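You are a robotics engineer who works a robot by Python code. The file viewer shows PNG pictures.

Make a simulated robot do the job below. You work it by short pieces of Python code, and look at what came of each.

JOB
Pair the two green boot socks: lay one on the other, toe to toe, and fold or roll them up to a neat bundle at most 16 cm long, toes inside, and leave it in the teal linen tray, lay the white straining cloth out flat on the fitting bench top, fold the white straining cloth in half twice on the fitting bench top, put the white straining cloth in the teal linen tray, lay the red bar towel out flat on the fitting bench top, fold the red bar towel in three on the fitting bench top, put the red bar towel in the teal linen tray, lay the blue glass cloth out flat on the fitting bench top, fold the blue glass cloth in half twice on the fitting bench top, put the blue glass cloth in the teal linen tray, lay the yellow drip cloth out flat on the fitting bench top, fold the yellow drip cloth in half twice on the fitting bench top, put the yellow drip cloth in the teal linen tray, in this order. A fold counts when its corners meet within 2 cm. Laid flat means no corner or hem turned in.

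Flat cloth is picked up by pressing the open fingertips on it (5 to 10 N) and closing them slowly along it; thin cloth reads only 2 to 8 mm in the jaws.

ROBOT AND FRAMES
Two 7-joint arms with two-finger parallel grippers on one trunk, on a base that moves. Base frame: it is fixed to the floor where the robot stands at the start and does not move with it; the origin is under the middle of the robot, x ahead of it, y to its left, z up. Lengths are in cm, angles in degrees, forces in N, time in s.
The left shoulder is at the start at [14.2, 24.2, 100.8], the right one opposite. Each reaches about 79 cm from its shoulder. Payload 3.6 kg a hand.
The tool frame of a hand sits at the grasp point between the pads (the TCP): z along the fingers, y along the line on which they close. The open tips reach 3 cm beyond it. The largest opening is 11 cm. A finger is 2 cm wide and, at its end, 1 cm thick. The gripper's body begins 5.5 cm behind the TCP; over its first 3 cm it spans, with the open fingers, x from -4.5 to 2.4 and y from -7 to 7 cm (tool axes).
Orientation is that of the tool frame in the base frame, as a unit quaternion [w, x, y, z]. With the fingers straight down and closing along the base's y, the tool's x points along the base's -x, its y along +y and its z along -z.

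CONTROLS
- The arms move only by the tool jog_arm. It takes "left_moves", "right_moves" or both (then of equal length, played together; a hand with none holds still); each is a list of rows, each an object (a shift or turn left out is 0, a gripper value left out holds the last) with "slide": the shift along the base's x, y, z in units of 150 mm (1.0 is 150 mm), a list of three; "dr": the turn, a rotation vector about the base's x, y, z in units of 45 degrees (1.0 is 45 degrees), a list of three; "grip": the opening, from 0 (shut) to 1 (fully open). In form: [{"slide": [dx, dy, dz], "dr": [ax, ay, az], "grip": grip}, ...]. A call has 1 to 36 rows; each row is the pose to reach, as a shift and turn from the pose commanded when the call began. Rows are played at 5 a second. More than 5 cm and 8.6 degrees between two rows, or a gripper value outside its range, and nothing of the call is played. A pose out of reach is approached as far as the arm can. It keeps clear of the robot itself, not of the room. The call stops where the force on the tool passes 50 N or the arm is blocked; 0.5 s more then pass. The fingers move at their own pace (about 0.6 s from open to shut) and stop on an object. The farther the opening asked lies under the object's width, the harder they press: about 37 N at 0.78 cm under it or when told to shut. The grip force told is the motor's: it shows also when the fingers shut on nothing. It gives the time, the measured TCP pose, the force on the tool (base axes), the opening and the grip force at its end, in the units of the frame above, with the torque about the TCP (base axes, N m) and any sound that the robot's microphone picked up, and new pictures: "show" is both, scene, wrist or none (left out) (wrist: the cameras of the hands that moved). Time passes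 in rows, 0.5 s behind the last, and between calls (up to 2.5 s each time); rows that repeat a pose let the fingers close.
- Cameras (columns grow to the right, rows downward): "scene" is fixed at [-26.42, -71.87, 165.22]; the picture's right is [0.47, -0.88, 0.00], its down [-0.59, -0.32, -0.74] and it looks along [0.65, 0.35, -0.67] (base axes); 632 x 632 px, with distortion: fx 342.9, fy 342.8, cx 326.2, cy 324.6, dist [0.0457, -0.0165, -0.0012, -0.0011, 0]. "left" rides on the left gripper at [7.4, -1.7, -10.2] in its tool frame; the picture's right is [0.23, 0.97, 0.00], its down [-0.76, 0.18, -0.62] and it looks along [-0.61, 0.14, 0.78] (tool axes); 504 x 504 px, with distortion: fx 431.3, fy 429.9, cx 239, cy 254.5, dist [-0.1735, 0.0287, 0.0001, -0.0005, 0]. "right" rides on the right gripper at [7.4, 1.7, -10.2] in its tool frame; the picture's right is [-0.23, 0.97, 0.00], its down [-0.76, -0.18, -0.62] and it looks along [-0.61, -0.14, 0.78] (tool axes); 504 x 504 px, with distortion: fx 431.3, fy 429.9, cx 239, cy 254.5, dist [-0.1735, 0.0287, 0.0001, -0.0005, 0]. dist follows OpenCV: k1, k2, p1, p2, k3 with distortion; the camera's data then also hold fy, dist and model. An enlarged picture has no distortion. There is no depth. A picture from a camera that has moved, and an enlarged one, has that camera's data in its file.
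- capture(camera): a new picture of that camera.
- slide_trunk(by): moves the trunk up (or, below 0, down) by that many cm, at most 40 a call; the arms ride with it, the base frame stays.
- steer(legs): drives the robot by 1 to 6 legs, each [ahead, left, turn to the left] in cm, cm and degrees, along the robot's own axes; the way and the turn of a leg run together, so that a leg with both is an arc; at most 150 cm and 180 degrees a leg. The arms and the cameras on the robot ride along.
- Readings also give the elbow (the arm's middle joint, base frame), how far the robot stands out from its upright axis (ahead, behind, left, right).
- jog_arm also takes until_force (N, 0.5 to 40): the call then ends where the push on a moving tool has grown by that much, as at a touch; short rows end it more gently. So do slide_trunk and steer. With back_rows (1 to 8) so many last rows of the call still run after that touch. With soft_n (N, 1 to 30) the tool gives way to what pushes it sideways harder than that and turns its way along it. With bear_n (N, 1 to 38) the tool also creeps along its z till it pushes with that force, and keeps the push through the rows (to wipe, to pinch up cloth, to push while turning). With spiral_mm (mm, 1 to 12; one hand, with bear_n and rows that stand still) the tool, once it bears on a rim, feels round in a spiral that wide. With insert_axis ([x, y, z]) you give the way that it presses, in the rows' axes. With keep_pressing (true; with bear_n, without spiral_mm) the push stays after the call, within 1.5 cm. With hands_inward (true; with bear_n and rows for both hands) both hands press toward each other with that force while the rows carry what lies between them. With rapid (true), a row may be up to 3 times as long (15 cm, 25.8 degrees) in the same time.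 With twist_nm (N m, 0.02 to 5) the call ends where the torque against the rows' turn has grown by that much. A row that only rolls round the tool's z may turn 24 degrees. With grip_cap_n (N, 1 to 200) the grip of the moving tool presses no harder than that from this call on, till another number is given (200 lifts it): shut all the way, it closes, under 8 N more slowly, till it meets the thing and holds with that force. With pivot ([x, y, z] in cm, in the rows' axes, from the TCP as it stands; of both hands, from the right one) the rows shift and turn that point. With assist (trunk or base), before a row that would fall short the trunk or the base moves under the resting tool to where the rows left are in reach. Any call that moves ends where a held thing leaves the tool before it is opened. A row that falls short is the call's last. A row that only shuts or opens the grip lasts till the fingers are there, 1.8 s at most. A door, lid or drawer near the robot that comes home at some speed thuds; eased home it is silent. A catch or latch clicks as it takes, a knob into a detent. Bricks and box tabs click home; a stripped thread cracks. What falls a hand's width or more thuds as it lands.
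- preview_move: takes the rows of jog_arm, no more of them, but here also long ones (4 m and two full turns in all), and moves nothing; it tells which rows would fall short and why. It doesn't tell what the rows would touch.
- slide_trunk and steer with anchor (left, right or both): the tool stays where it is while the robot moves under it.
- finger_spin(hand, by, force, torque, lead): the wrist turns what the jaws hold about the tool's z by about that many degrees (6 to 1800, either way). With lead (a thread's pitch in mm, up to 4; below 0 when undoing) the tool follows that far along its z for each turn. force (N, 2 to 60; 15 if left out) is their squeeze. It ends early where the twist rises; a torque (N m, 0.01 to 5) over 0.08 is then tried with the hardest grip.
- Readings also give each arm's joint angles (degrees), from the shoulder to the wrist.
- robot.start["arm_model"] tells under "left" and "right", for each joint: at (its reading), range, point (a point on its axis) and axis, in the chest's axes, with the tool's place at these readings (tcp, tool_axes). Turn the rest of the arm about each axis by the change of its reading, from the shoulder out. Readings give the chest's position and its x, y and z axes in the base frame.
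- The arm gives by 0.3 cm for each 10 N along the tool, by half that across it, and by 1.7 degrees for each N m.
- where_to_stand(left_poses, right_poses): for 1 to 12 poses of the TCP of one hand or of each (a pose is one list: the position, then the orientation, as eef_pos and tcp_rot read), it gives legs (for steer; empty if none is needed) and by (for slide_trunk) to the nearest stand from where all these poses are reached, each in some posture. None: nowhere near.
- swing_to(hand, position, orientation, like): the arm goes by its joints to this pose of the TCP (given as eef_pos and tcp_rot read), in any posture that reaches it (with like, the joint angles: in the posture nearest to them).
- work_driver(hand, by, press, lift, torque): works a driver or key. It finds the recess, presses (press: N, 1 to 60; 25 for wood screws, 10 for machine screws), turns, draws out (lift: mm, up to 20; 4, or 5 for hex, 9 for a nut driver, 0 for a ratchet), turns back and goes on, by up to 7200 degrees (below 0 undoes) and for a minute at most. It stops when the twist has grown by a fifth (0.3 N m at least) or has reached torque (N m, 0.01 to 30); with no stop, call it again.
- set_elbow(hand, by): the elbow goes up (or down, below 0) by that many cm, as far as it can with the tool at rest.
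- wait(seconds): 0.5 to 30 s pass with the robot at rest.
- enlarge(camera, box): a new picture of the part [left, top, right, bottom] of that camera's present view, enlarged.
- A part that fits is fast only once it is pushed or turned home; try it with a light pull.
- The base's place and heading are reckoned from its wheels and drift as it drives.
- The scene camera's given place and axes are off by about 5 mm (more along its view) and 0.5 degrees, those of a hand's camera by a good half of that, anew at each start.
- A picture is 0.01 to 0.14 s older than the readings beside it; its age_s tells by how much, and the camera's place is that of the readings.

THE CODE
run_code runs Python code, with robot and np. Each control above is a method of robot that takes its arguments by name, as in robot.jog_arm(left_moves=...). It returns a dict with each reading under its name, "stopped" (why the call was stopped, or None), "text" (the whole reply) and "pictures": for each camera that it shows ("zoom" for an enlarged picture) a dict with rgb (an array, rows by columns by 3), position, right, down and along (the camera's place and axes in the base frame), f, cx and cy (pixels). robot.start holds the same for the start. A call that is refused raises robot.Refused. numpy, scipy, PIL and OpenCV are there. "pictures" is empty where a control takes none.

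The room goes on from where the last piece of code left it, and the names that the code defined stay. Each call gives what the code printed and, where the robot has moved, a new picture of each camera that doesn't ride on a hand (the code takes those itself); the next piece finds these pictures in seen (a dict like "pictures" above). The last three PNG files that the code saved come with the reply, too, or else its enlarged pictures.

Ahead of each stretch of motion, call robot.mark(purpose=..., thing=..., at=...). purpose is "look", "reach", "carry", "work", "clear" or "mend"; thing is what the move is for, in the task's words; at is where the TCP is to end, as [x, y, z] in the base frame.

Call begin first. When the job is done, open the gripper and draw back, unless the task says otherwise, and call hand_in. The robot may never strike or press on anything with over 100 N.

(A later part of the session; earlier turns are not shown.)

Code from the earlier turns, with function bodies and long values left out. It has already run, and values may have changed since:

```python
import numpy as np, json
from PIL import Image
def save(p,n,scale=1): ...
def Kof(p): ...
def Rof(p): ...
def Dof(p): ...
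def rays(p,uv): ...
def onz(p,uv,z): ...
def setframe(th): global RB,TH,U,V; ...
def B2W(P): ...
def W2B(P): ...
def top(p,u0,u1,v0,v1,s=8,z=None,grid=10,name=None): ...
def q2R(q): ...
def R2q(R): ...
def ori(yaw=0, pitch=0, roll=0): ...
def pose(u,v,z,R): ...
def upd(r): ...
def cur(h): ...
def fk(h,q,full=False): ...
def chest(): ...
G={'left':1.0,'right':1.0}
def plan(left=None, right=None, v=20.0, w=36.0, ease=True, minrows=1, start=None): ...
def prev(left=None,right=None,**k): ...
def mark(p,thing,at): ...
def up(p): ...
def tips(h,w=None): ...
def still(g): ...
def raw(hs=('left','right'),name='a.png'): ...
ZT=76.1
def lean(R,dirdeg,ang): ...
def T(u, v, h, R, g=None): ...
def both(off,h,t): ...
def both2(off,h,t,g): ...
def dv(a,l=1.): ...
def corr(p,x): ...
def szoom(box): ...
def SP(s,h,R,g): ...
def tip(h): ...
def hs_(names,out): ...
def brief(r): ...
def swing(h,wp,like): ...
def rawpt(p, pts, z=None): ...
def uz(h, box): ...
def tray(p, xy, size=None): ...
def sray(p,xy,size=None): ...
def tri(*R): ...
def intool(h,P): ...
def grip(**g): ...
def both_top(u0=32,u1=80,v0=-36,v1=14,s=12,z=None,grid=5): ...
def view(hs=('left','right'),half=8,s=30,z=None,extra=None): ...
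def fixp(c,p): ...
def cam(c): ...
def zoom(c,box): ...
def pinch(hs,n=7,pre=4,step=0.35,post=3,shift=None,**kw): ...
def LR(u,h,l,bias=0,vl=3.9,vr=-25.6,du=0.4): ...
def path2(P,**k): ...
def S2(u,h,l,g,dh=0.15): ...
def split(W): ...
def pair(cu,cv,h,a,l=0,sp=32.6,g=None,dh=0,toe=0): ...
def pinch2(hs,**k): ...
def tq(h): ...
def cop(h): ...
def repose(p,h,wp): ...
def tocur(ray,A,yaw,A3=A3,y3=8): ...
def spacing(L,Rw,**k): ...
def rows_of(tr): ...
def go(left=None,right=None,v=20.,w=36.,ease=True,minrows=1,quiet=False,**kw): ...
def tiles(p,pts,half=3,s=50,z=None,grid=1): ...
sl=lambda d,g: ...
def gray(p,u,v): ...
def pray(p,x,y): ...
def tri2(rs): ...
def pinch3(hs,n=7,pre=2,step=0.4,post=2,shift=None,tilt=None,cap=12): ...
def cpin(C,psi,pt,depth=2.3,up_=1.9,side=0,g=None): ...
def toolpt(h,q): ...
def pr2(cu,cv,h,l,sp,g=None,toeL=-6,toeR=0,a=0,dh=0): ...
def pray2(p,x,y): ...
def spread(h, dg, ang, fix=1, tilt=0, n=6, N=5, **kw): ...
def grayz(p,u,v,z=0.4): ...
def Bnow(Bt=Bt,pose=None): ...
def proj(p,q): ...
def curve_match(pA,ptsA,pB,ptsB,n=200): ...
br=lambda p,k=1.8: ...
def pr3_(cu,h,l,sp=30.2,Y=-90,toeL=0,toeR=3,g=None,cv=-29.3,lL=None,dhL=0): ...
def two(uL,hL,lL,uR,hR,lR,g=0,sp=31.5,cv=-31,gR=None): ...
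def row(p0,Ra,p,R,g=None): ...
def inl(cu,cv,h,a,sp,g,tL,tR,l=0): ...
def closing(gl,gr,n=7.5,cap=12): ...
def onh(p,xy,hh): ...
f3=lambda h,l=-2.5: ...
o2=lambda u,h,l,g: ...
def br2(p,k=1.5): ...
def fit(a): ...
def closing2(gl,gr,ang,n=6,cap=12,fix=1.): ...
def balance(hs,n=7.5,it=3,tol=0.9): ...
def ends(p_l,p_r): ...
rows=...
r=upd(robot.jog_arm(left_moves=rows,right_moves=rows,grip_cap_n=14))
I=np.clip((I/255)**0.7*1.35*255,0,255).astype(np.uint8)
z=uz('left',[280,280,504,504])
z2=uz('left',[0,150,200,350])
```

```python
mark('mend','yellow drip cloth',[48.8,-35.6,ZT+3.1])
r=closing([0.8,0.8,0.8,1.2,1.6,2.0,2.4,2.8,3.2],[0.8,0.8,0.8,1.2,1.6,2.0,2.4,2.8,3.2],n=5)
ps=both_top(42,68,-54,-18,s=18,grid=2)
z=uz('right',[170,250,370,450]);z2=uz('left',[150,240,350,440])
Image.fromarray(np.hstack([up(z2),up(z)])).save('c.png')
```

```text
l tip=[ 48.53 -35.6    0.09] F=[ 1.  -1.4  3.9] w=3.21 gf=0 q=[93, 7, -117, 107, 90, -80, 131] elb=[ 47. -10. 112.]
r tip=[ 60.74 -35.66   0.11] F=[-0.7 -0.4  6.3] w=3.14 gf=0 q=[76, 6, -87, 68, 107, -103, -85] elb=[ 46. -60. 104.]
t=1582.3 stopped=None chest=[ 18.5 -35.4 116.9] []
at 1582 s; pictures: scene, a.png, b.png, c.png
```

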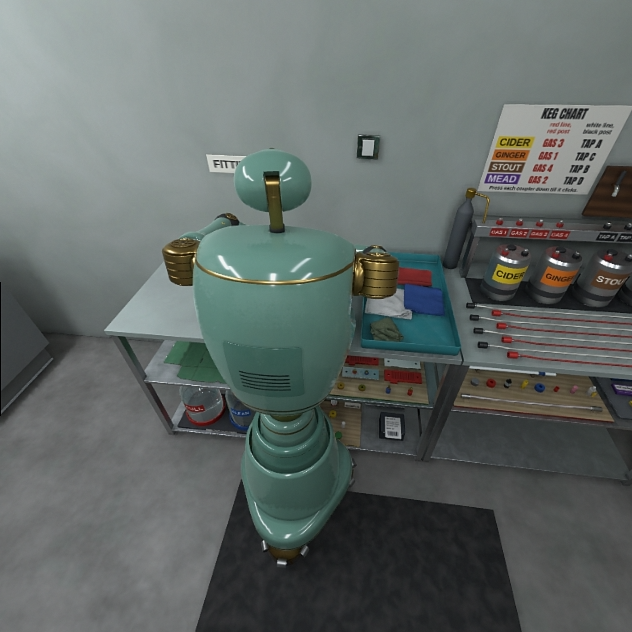

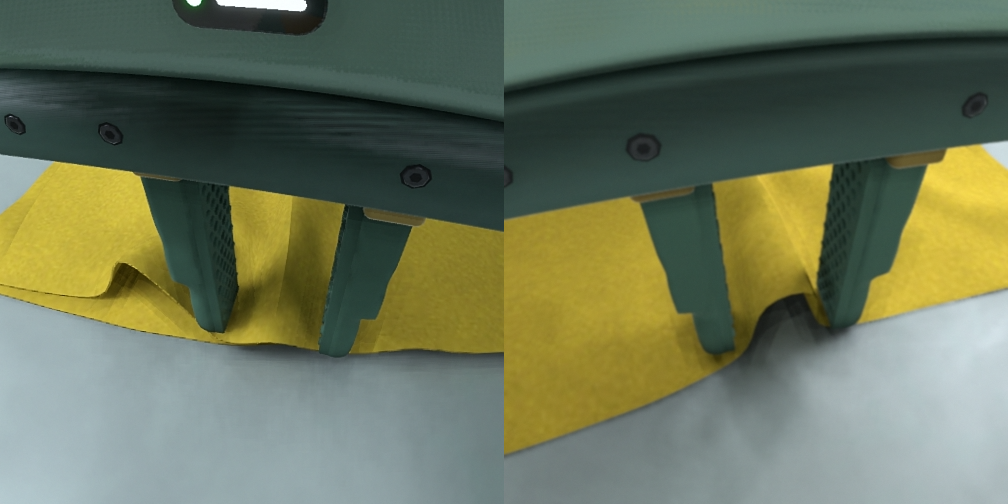

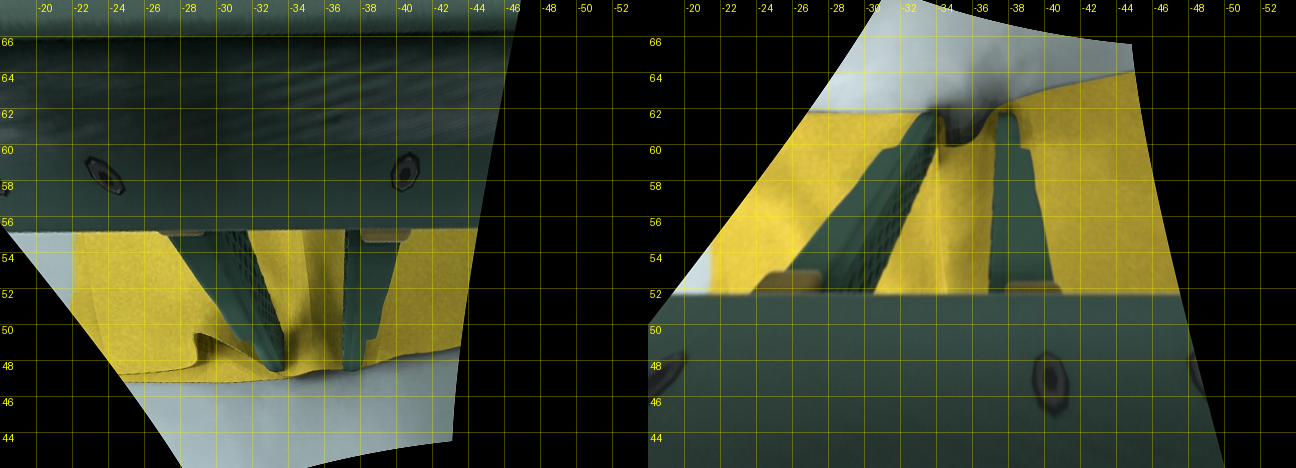

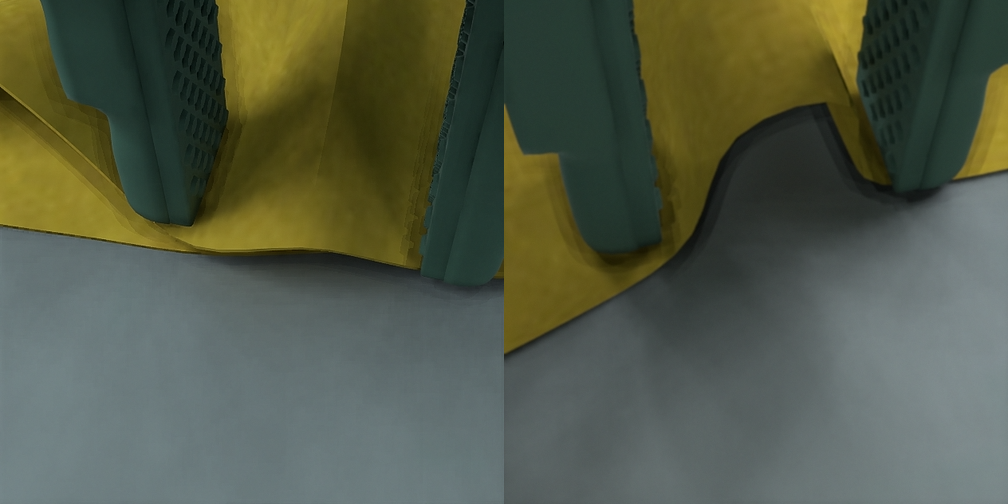

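```python
r=spread('right',2.2,-90,fix=1,n=5,N=6)
brief(r)
ps=both_top(42,68,-54,-18,s=18,grid=2)
```

```text
(-0.09, 4.3) [ 60.77 -36.69   0.08]
l tip=[ 48.55 -35.61   0.09] F=[ 0.1 -0.7  5.4] w=3.21 gf=0 q=[93, 7, -117, 107, 90, -80, 131] elb=[ 47. -10. 112.]
r tip=[ 60.77 -36.69   0.08] F=[-0.8  0.4  4.5] w=5.40 gf=0 q=[76, 8, -87, 70, 106, -103, -85] elb=[ 46. -61. 104.]
t=1583.9 stopped=None chest=[ 18.5 -35.4 116.9] []
at 1584 s; pictures: scene, t2.png, a.png, b.png
```

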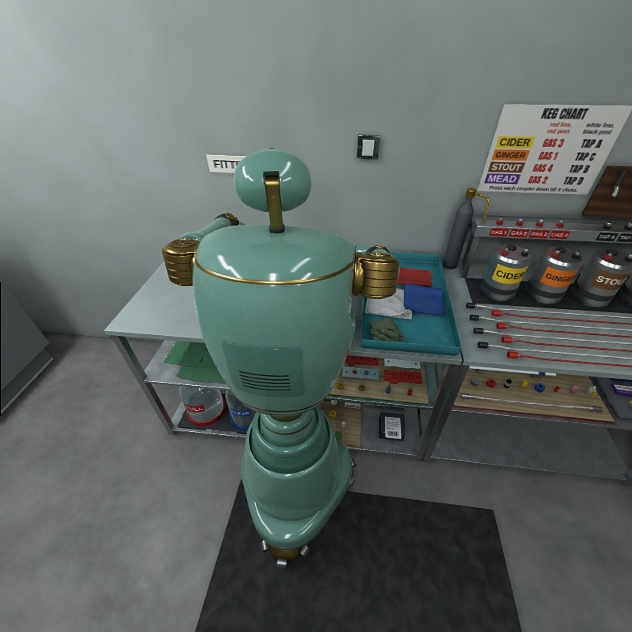

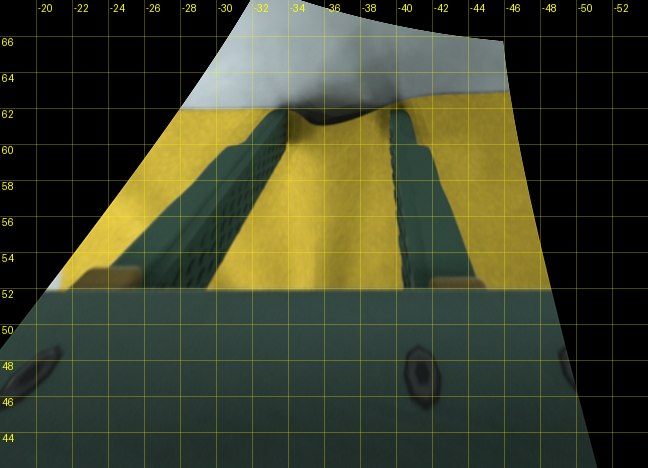

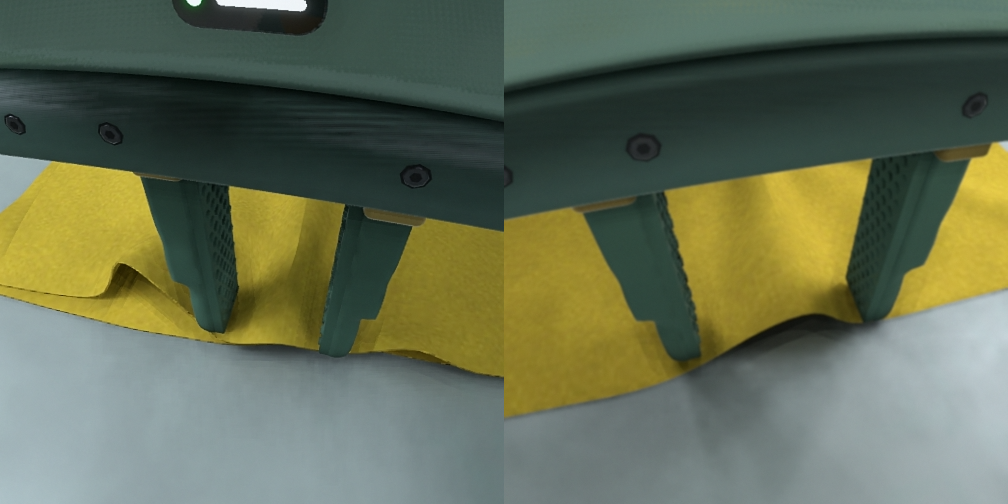

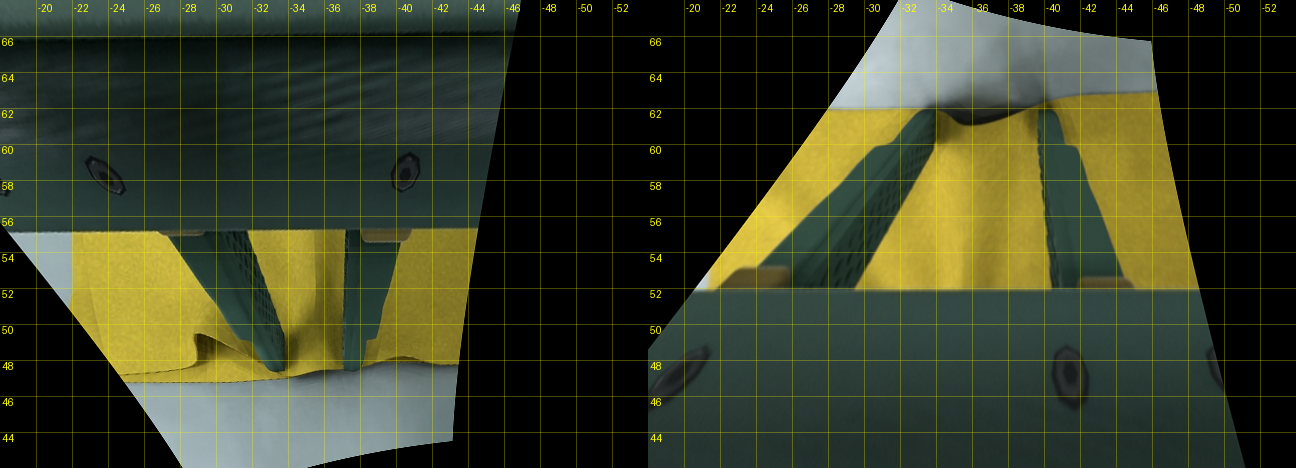

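```python
RL=lean(ori(0,5),90,0)
print(np.degrees((cur('left')[1]*RL.inv()).as_rotvec()))
W=[T(48.6,-35.4,2.6,RL,3.2),T(49.0,-31,4.0,RL,1.5),T(49.2,-27.2,2.6,RL,0),T(49.2,-27.0,1.0,RL,0)]
t=prev(W,None);print('every' in t)
mark('mend','yellow drip cloth',[49.2,-27,ZT+4])
r=go(W,None,v=12,grip_cap_n=12)
ps=view(('left',),half=9,s=30)
```

```text
[-0.12 -0.16  0.03]
5 rows: every row is in reach
True
l tip=[ 49.21 -26.91   0.85] F=[0.5 0.2 0. ] w=0.00 gf=5 q=[94, 23, -119, 118, 85, -79, 125] elb=[ 46.  -1. 113.]
r tip=[ 60.79 -36.71   0.08] F=[-1.7  0.7  5.1] w=5.40 gf=0 q=[76, 8, -87, 70, 107, -103, -85] elb=[ 46. -61. 104.]
t=1586.0 stopped=None chest=[ 18.5 -35.4 116.9] []
at 1586 s; pictures: scene, t.png, a.png, b.png
```

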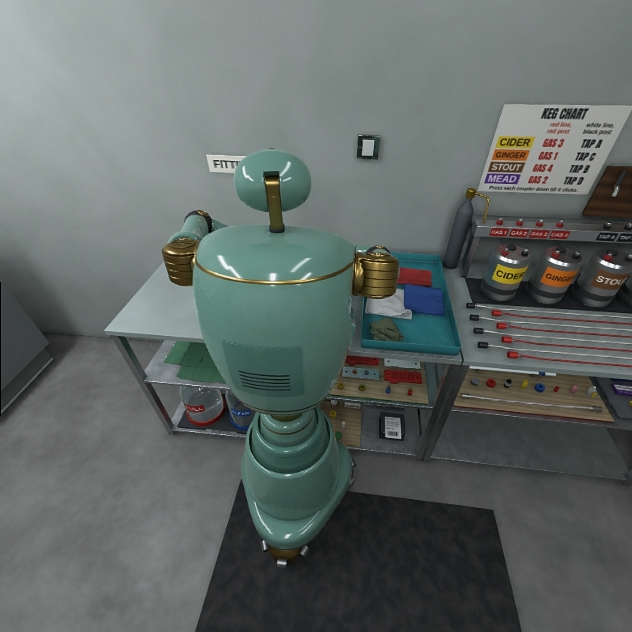

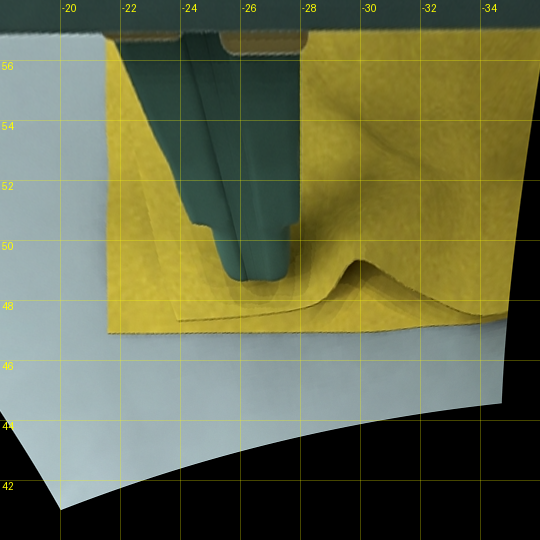

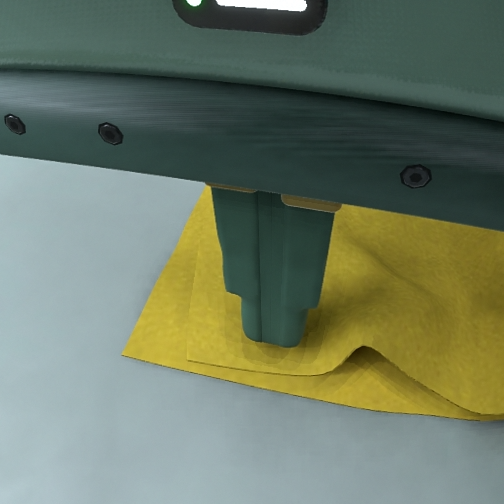

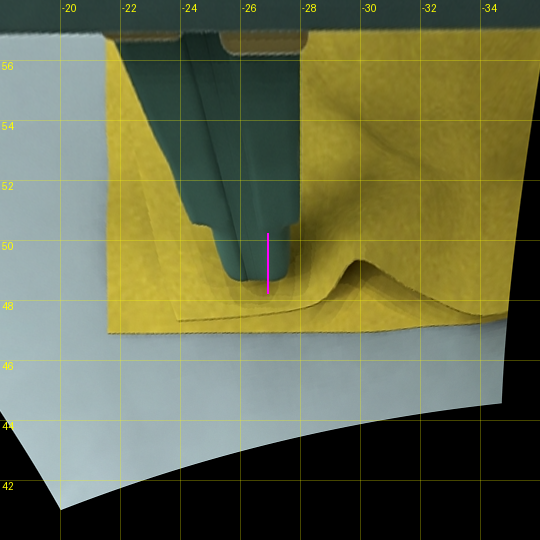

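```python
r=upd(robot.jog_arm(left_moves=[sl([0,0,-0.3],0),sl([0,0,-0.5],0),sl([0,0,-0.55],0),sl([0,0,-0.55],0),sl([0,0,-0.55],0)],bear_n=1.8));brief(r)
Fz=W2B(r['left_contact_force'])[2]
if Fz>0.9:
    r=upd(robot.jog_arm(left_moves=[sl([-0.3*k/6,2.3*k/6,0],0) for k in range(1,7)],bear_n=1.8));brief(r)
ps=view(('left',),half=9,s=30)
```

```text
l tip=[ 49.22 -26.8    0.15] F=[-0.3 -0.3  3.5] w=0.00 gf=5 q=[93, 23, -119, 117, 84, -78, 124] elb=[ 46.  -1. 112.]
r tip=[ 60.78 -36.7    0.08] F=[-0.6  0.6  4.3] w=5.40 gf=0 q=[76, 8, -87, 70, 107, -103, -85] elb=[ 46. -61. 104.]
t=1587.1 stopped=None chest=[ 18.5 -35.4 116.9] ['left_mean force: [0.0, -0.53, 1.73]', 'right_mean force: [-0.76, 0.59, 4.51]']
l tip=[ 48.98 -24.62   0.12] F=[-0.1 -1.5  3. ] w=0.00 gf=6 q=[94, 28, -120, 120, 82, -78, 123] elb=[ 45.   1. 112.]
r tip=[ 60.78 -36.7    0.08] F=[0.3 0.7 4.9] w=5.40 gf=0 q=[76, 8, -87, 70, 107, -103, -85] elb=[ 46. -61. 104.]
t=1588.8 stopped=None chest=[ 18.5 -35.4 116.9] []
at 1589 s; pictures: scene, t.png, a.png, b.png
```

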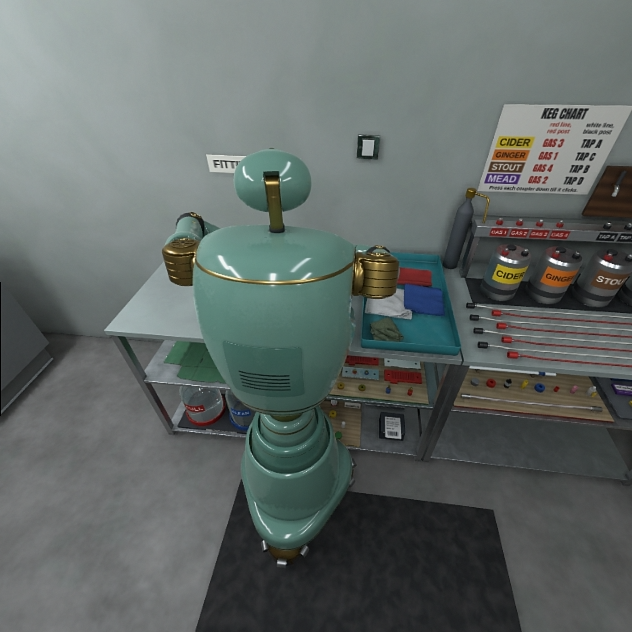

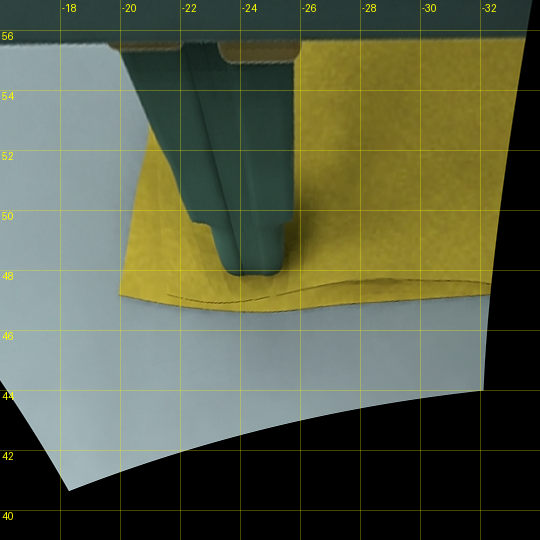

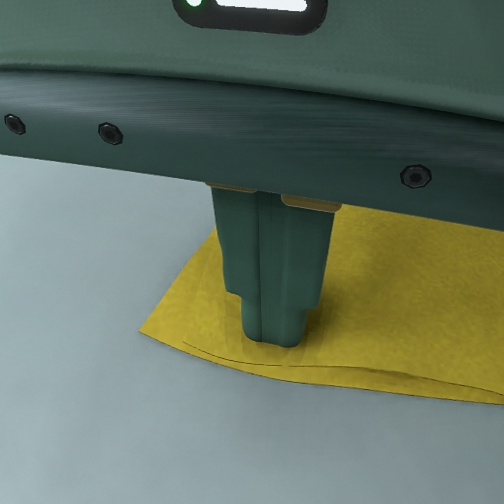

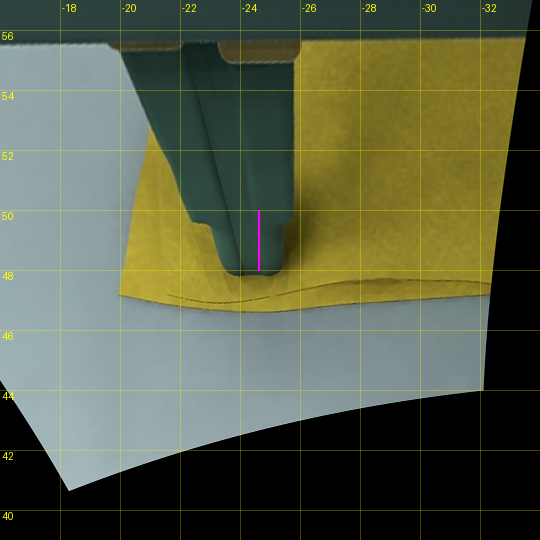

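```python
L1=T(49.0,-24.7,3,RL,0.5);R1=T(60.8,-36.7,3,cur('right')[1],5.4)
L2,R2=inl(54.7,-35.6,13,90,12.4,7.4,5,9)
L15=T(48.8,-28,8.5,RL,4);R15=T(60.8,-36.3,8.5,R2[1],6.5)
t=prev([L1,L15,L2],[R1,R15,R2]);print('every' in t)
mark('mend','yellow drip cloth',[48.5,-35.6,ZT+16])
r=go([L1,L15,L2],[R1,R15,R2],v=15)
ps=both_top(42,68,-54,-16,s=17,grid=2)
```

```text
6 rows: every row is in reach
True
l tip=[ 48.29 -35.44  12.93] F=[-0.1 -0.1 -0.5] w=7.41 gf=0 q=[112, 9, -110, 118, 110, -84, 132] elb=[ 47.  -9. 122.]
r tip=[ 60.74 -35.46  12.97] F=[-0.5  0.  -0.3] w=7.40 gf=0 q=[90, 10, -85, 80, 126, -115, -72] elb=[ 48. -62. 112.]
t=1591.2 stopped=None chest=[ 18.5 -35.5 116.9] []
at 1591 s; pictures: scene, t2.png, a.png, b.png
```

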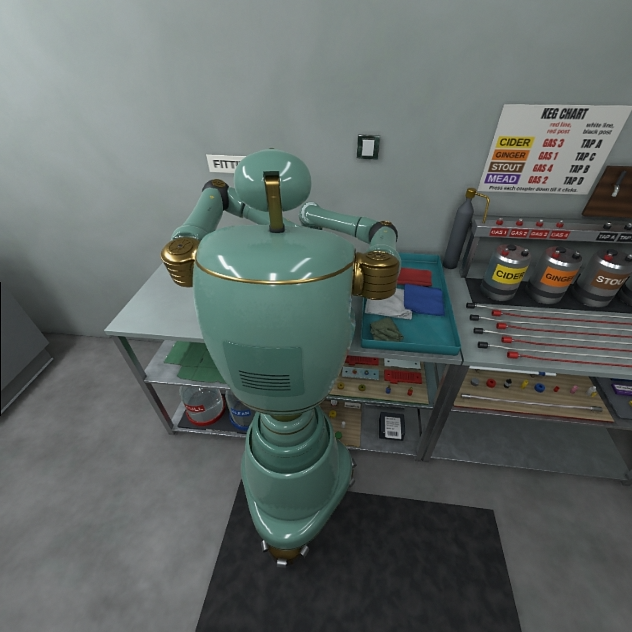

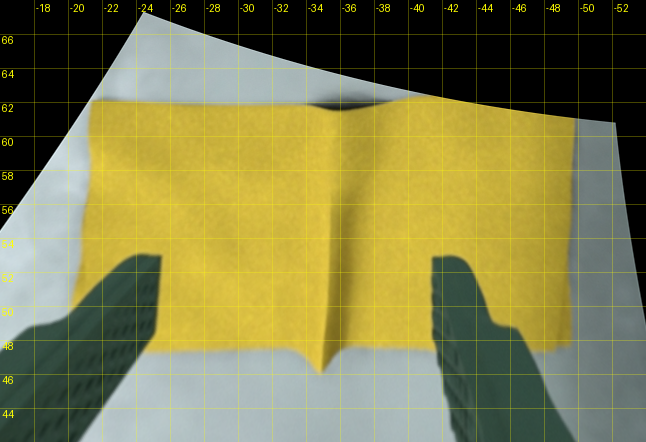

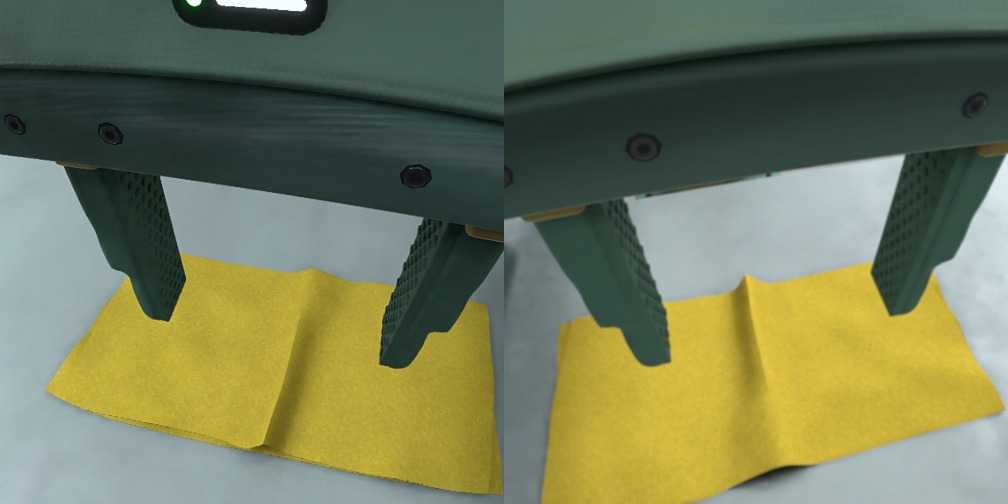

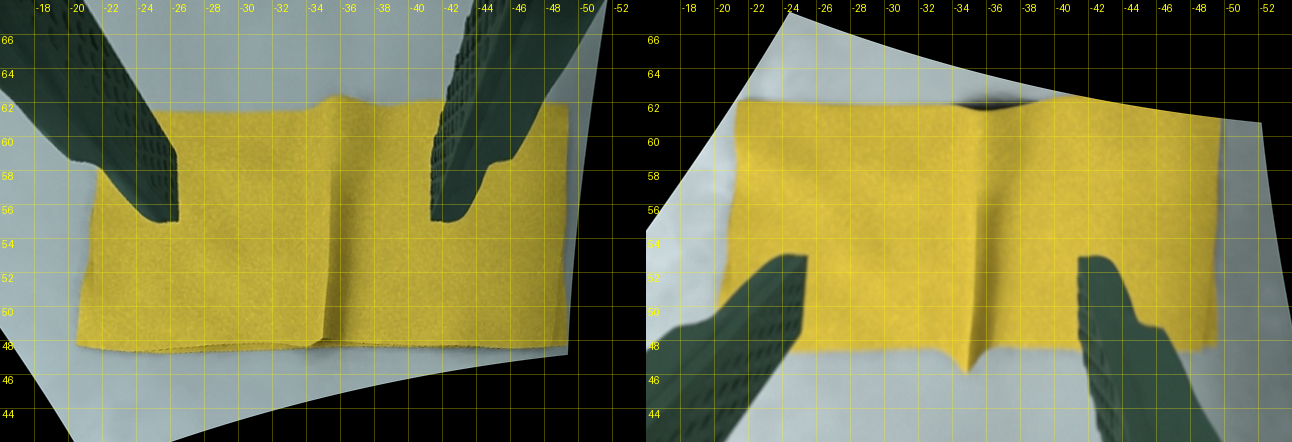

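```python
zs=[uz('left',[30,320,150,440]),uz('left',[205,384,325,504]),uz('left',[384,384,504,504])]
Image.fromarray(np.hstack([br2(z,1.0) if False else up(z) for z in zs])).save('a.png')
ims=[]
for z,(v0,v1) in zip(zs,[(-27,-18),(-39,-30),(-52,-43)]):
    top(z,45,54,v0,v1,s=50,grid=1,name='/tmp/t.png');ims.append(np.array(Image.open('/tmp/t.png').convert('RGB')))
Image.fromarray(np.hstack(ims)).save('b.png')
```

```text
at 1591 s; pictures: a.png, t.png, b.png
```

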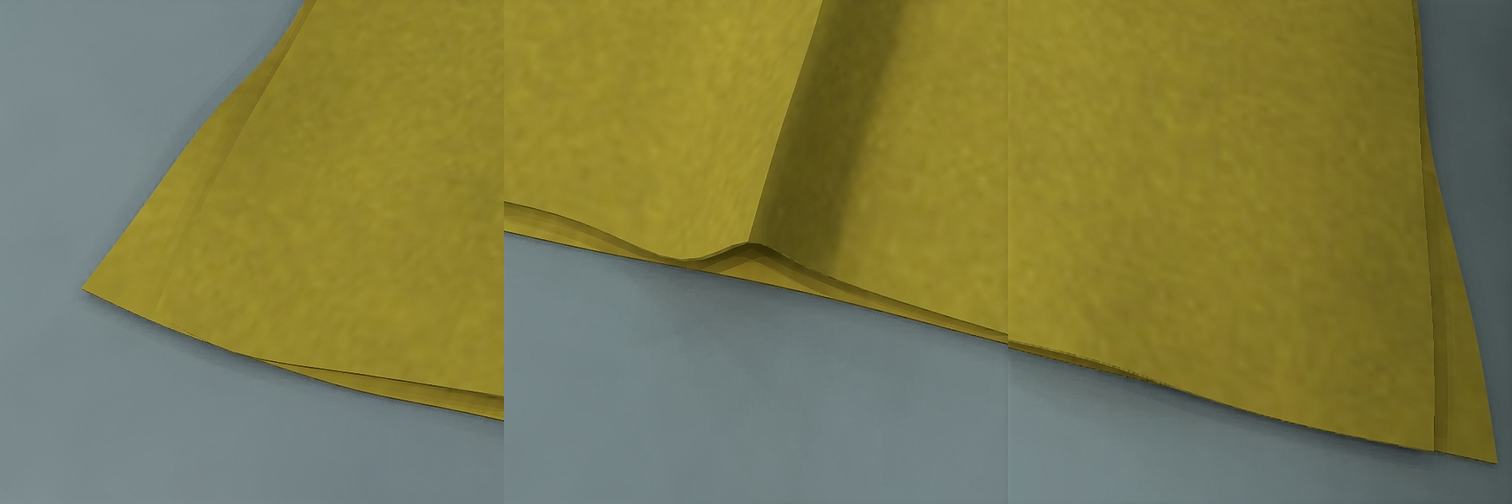

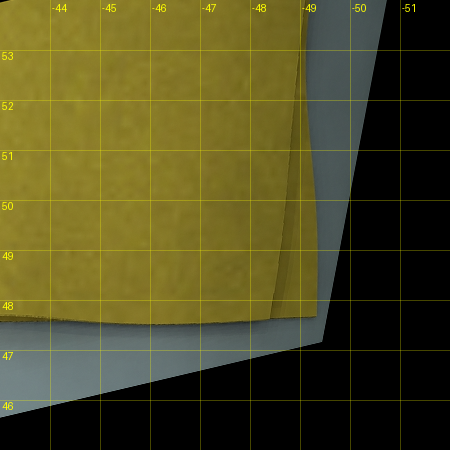

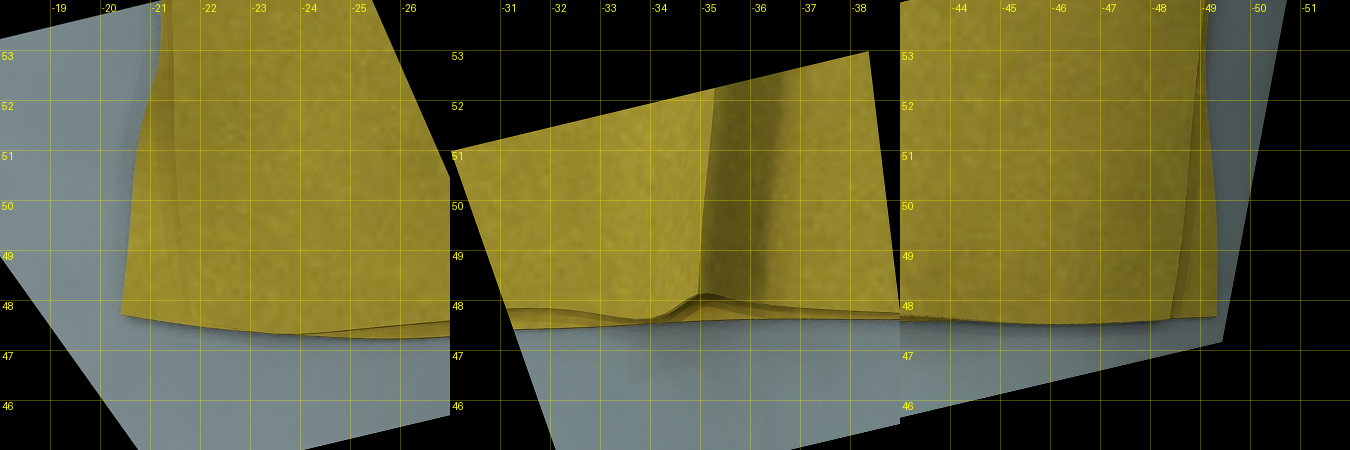

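```python
Lw=[inl(54.85,-35.2,h,89,11.7,g,5,9)[0] for h,g in((5,5.2),(1.0,4.4))]
Rw=[inl(54.85,-35.2,h,89,11.7,7.4,5,9)[1] for h in(5,1.0)]
t=prev(Lw,Rw);print('every' in t)
mark('reach','yellow drip cloth',[49,-35.1,ZT+3.1])
r=go(Lw,Rw,v=14)
ps=view(half=7,s=36)
```

```text
4 rows: every row is in reach
True
l tip=[ 49.19 -35.26   0.95] F=[-1.3 -0.  -0.6] w=5.04 gf=0 q=[95, 7, -118, 108, 91, -78, 128] elb=[ 47. -10. 113.]
r tip=[ 60.55 -35.6    0.99] F=[ 0.2 -0.7  0.3] w=7.40 gf=0 q=[77, 6, -86, 69, 108, -105, -83] elb=[ 46. -60. 105.]
t=1593.0 stopped=None chest=[ 18.5 -35.5 116.9] []
at 1593 s; pictures: scene, t.png, a.png, b.png
```

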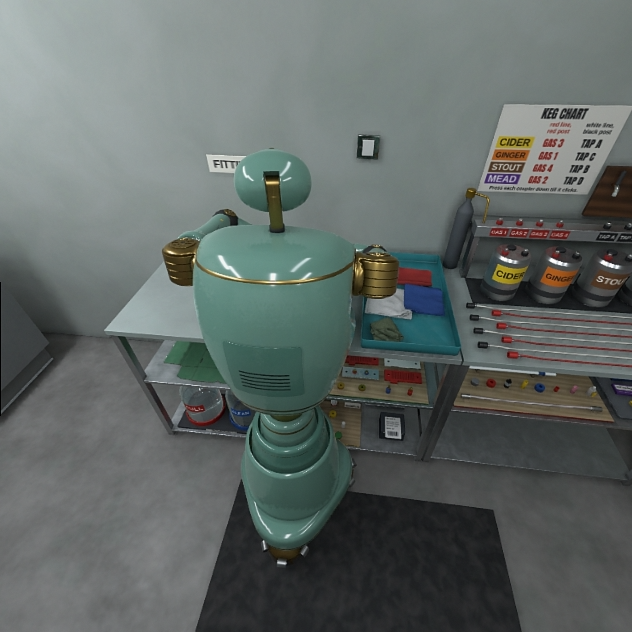

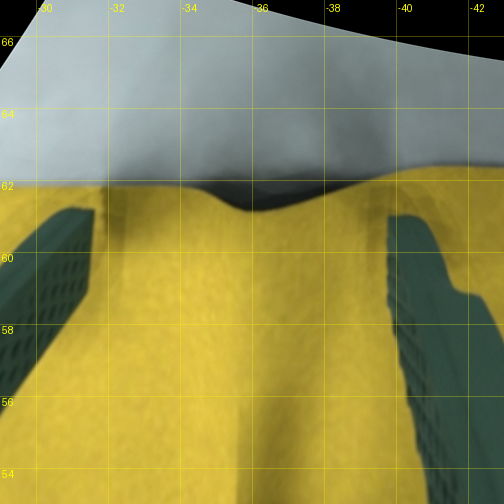

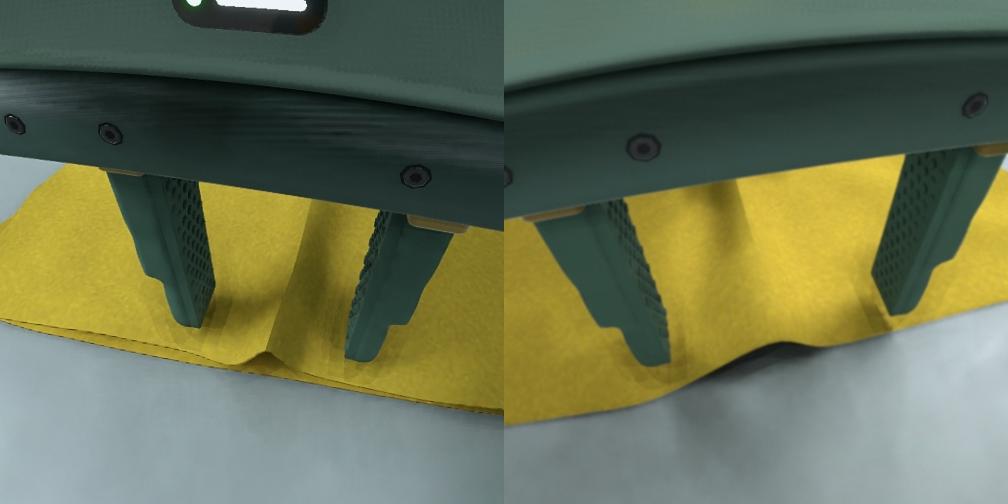

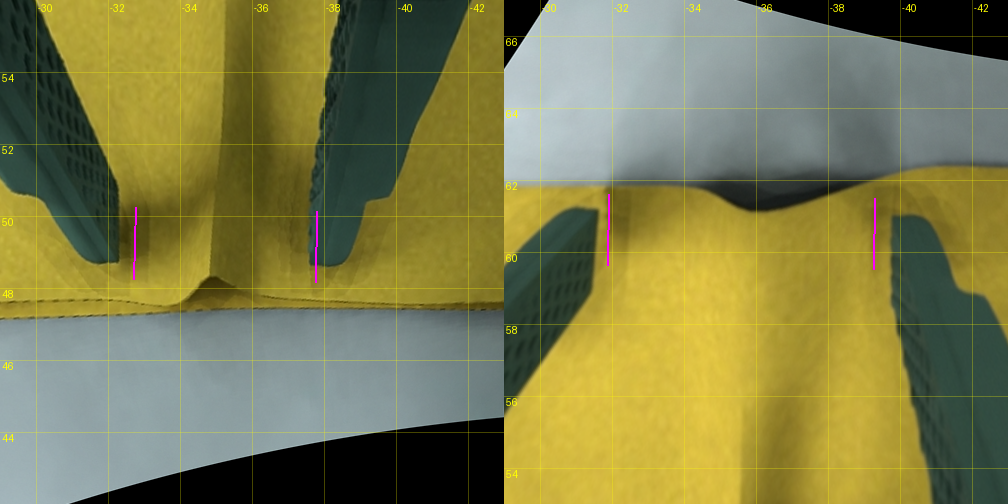

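```python
G['left']=5.0/11
mark('work','yellow drip cloth',[49,-35.1,ZT+3.1])
r=upd(robot.jog_arm(left_moves=[sl([-0.1,0.2,-0.5],G['left'])]+[sl([-0.1,0.2,-0.85],G['left'])]*4,right_moves=[sl([0,0.1,-0.5],G['right'])]+[sl([0,0.1,-0.9],G['right'])]*4,bear_n=5));brief(r)
balance(('left','right'),n=5)
r=spread('left',2.4,90,fix=0,n=4.5,N=6)
ps=view(half=7,s=36)
```

```text
l tip=[ 49.26 -35.06   0.12] F=[ 0.1 -0.5  5.9] w=5.04 gf=0 q=[94, 8, -118, 107, 90, -78, 128] elb=[ 47.  -9. 112.]
r tip=[ 60.69 -35.27   0.19] F=[-1.5 -1.1  6.5] w=7.40 gf=0 q=[76, 6, -86, 68, 106, -104, -84] elb=[ 46. -60. 104.]
t=1594.3 stopped=None chest=[ 18.6 -35.4 116.9] ['left_mean force: [0.71, -0.13, 9.07]', 'right_mean force: [-1.15, -0.01, 8.87]']
{'left': 1.28, 'right': -0.09}
{'left': -0.23, 'right': 0.03}
(1.37, 3.7) [ 49.23 -35.02   0.13]
at 1597 s; pictures: scene, t.png, a.png, b.png
```

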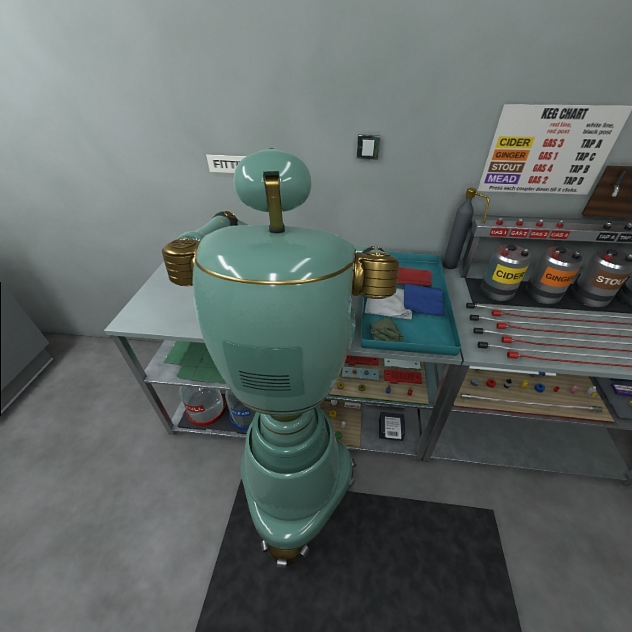

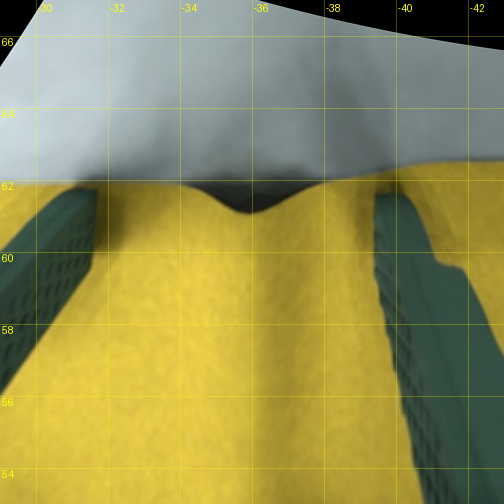

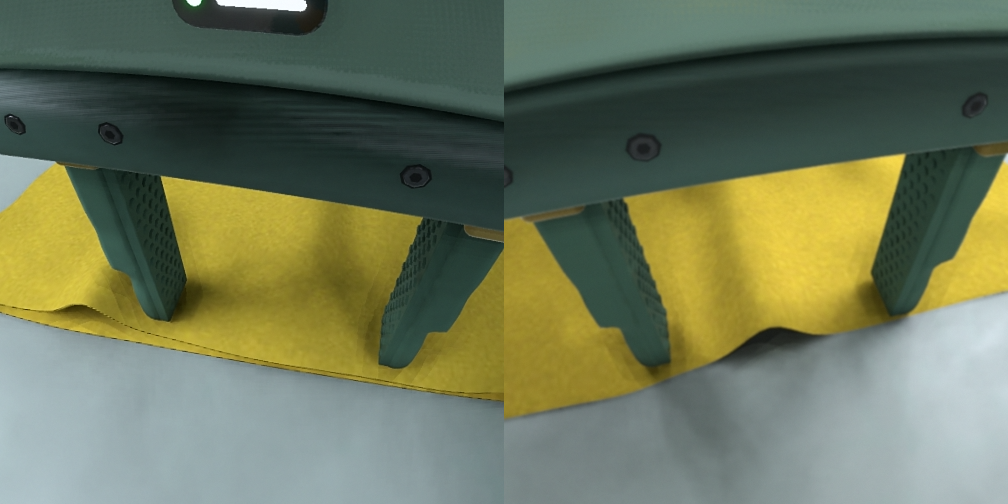

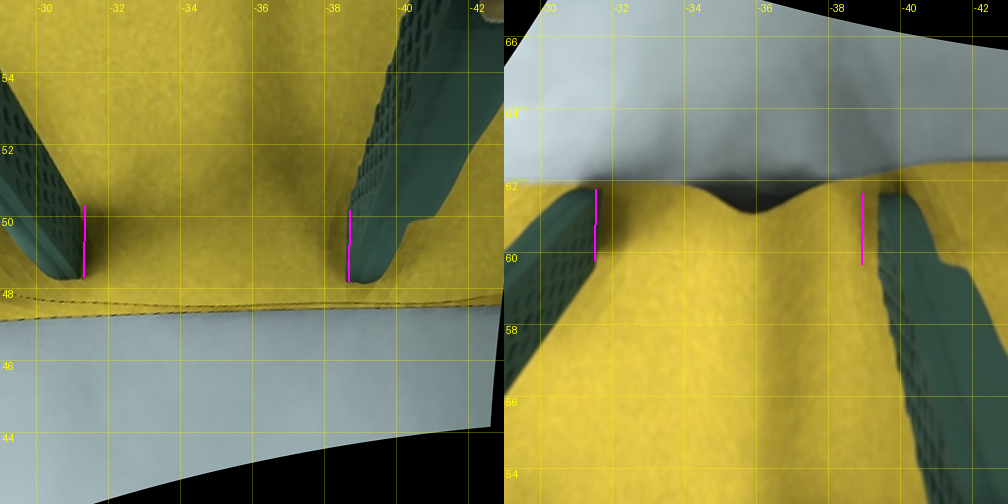

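```python
balance(('left','right'),n=7)
gs=list(np.arange(7.4,4.5,-0.4))
r=closing([7.4]+gs,[7.4]+gs,n=7)
print(cop('left'),cop('right'))
ps=view(half=7,s=36)
```

```text
{'left': 1.37, 'right': -0.61}
{'left': -1.31, 'right': -0.12}
{'left': -1.66, 'right': 0.06}
{'left': (1.44, 8.9), 'right': (0.26, 6.3)}
l tip=[ 49.15 -34.98   0.15] F=[-0.3  0.6  8.1] w=4.52 gf=0 q=[94, 8, -118, 108, 89, -78, 128] elb=[ 48.  -9. 112.]
r tip=[ 60.88 -35.5    0.21] F=[-1.3 -0.8  5.4] w=4.51 gf=1 q=[76, 6, -86, 67, 106, -104, -84] elb=[ 46. -60. 104.]
t=1603.0 stopped=None chest=[ 18.6 -35.4 116.9] []
(1.09, 8.1) (1.5, 5.1)
at 1603 s; pictures: scene, t.png, a.png, b.png
```

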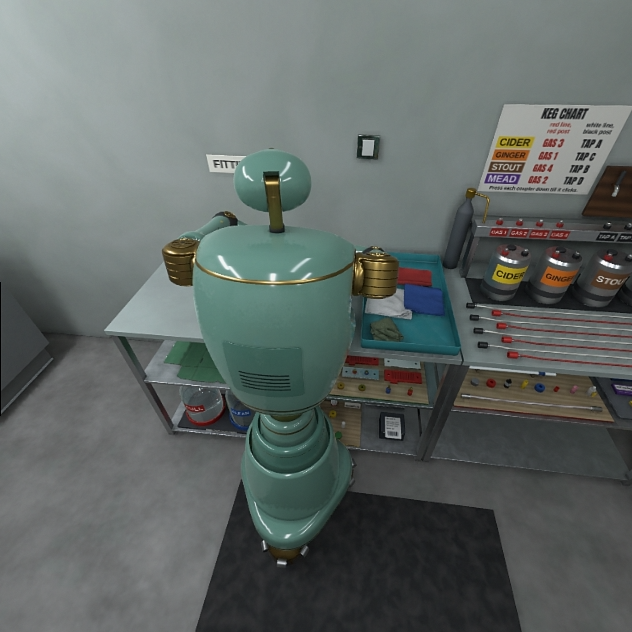

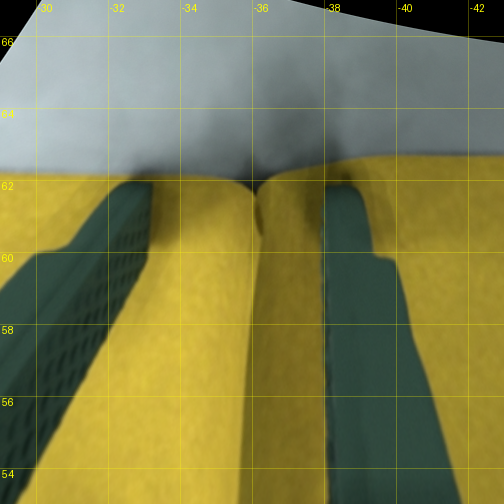

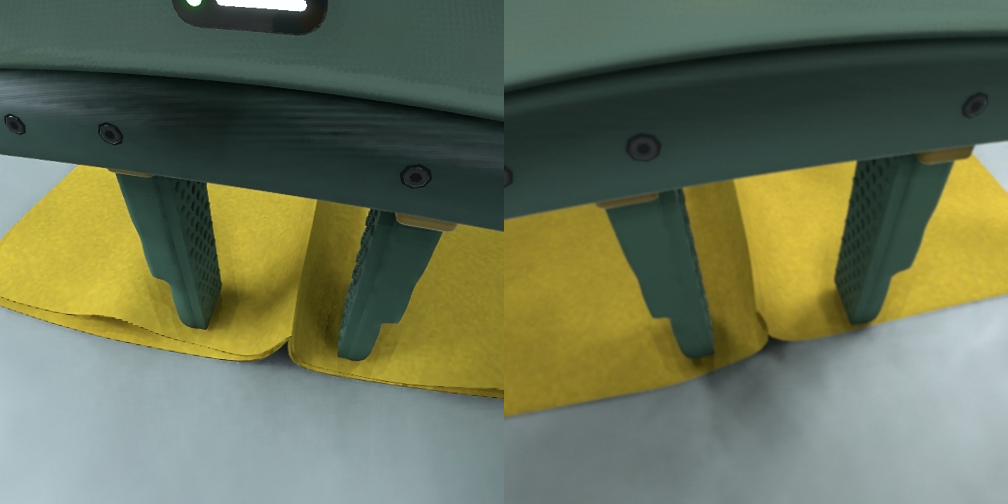

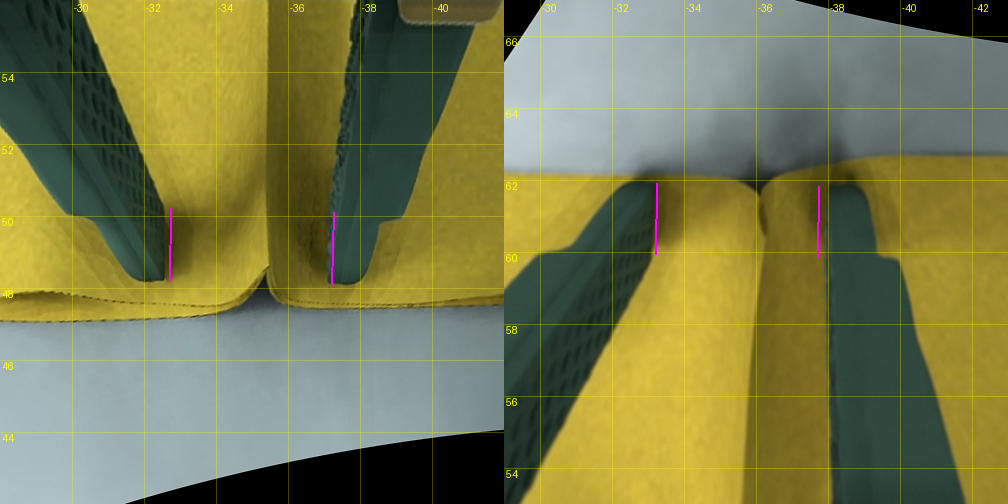

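```python
gs=[4.2,3.8,3.4,3.0,2.6,2.2,1.8,1.4,1.4]
r=closing(gs,gs,n=7.5)
print(cop('left'),cop('right'))
ps=view(half=7,s=36)
z=uz('right',[205,270,335,400]);z2=uz('left',[205,285,335,415])
Image.fromarray(np.hstack([up(z2),up(z)])).save('c.png')
```

```text
l tip=[ 49.07 -35.07   0.19] F=[ 0.5 -0.4  9.5] w=1.57 gf=7 q=[94, 8, -118, 108, 89, -78, 128] elb=[ 48.  -9. 112.]
r tip=[ 60.92 -35.54   0.19] F=[-1.3 -0.9  8.4] w=1.38 gf=0 q=[76, 6, -85, 67, 106, -104, -84] elb=[ 46. -60. 104.]
t=1615.2 stopped=None chest=[ 18.5 -35.4 116.9] []
(0.54, 9.4) (0.94, 8.1)
at 1615 s; pictures: scene, a.png, b.png, c.png
```

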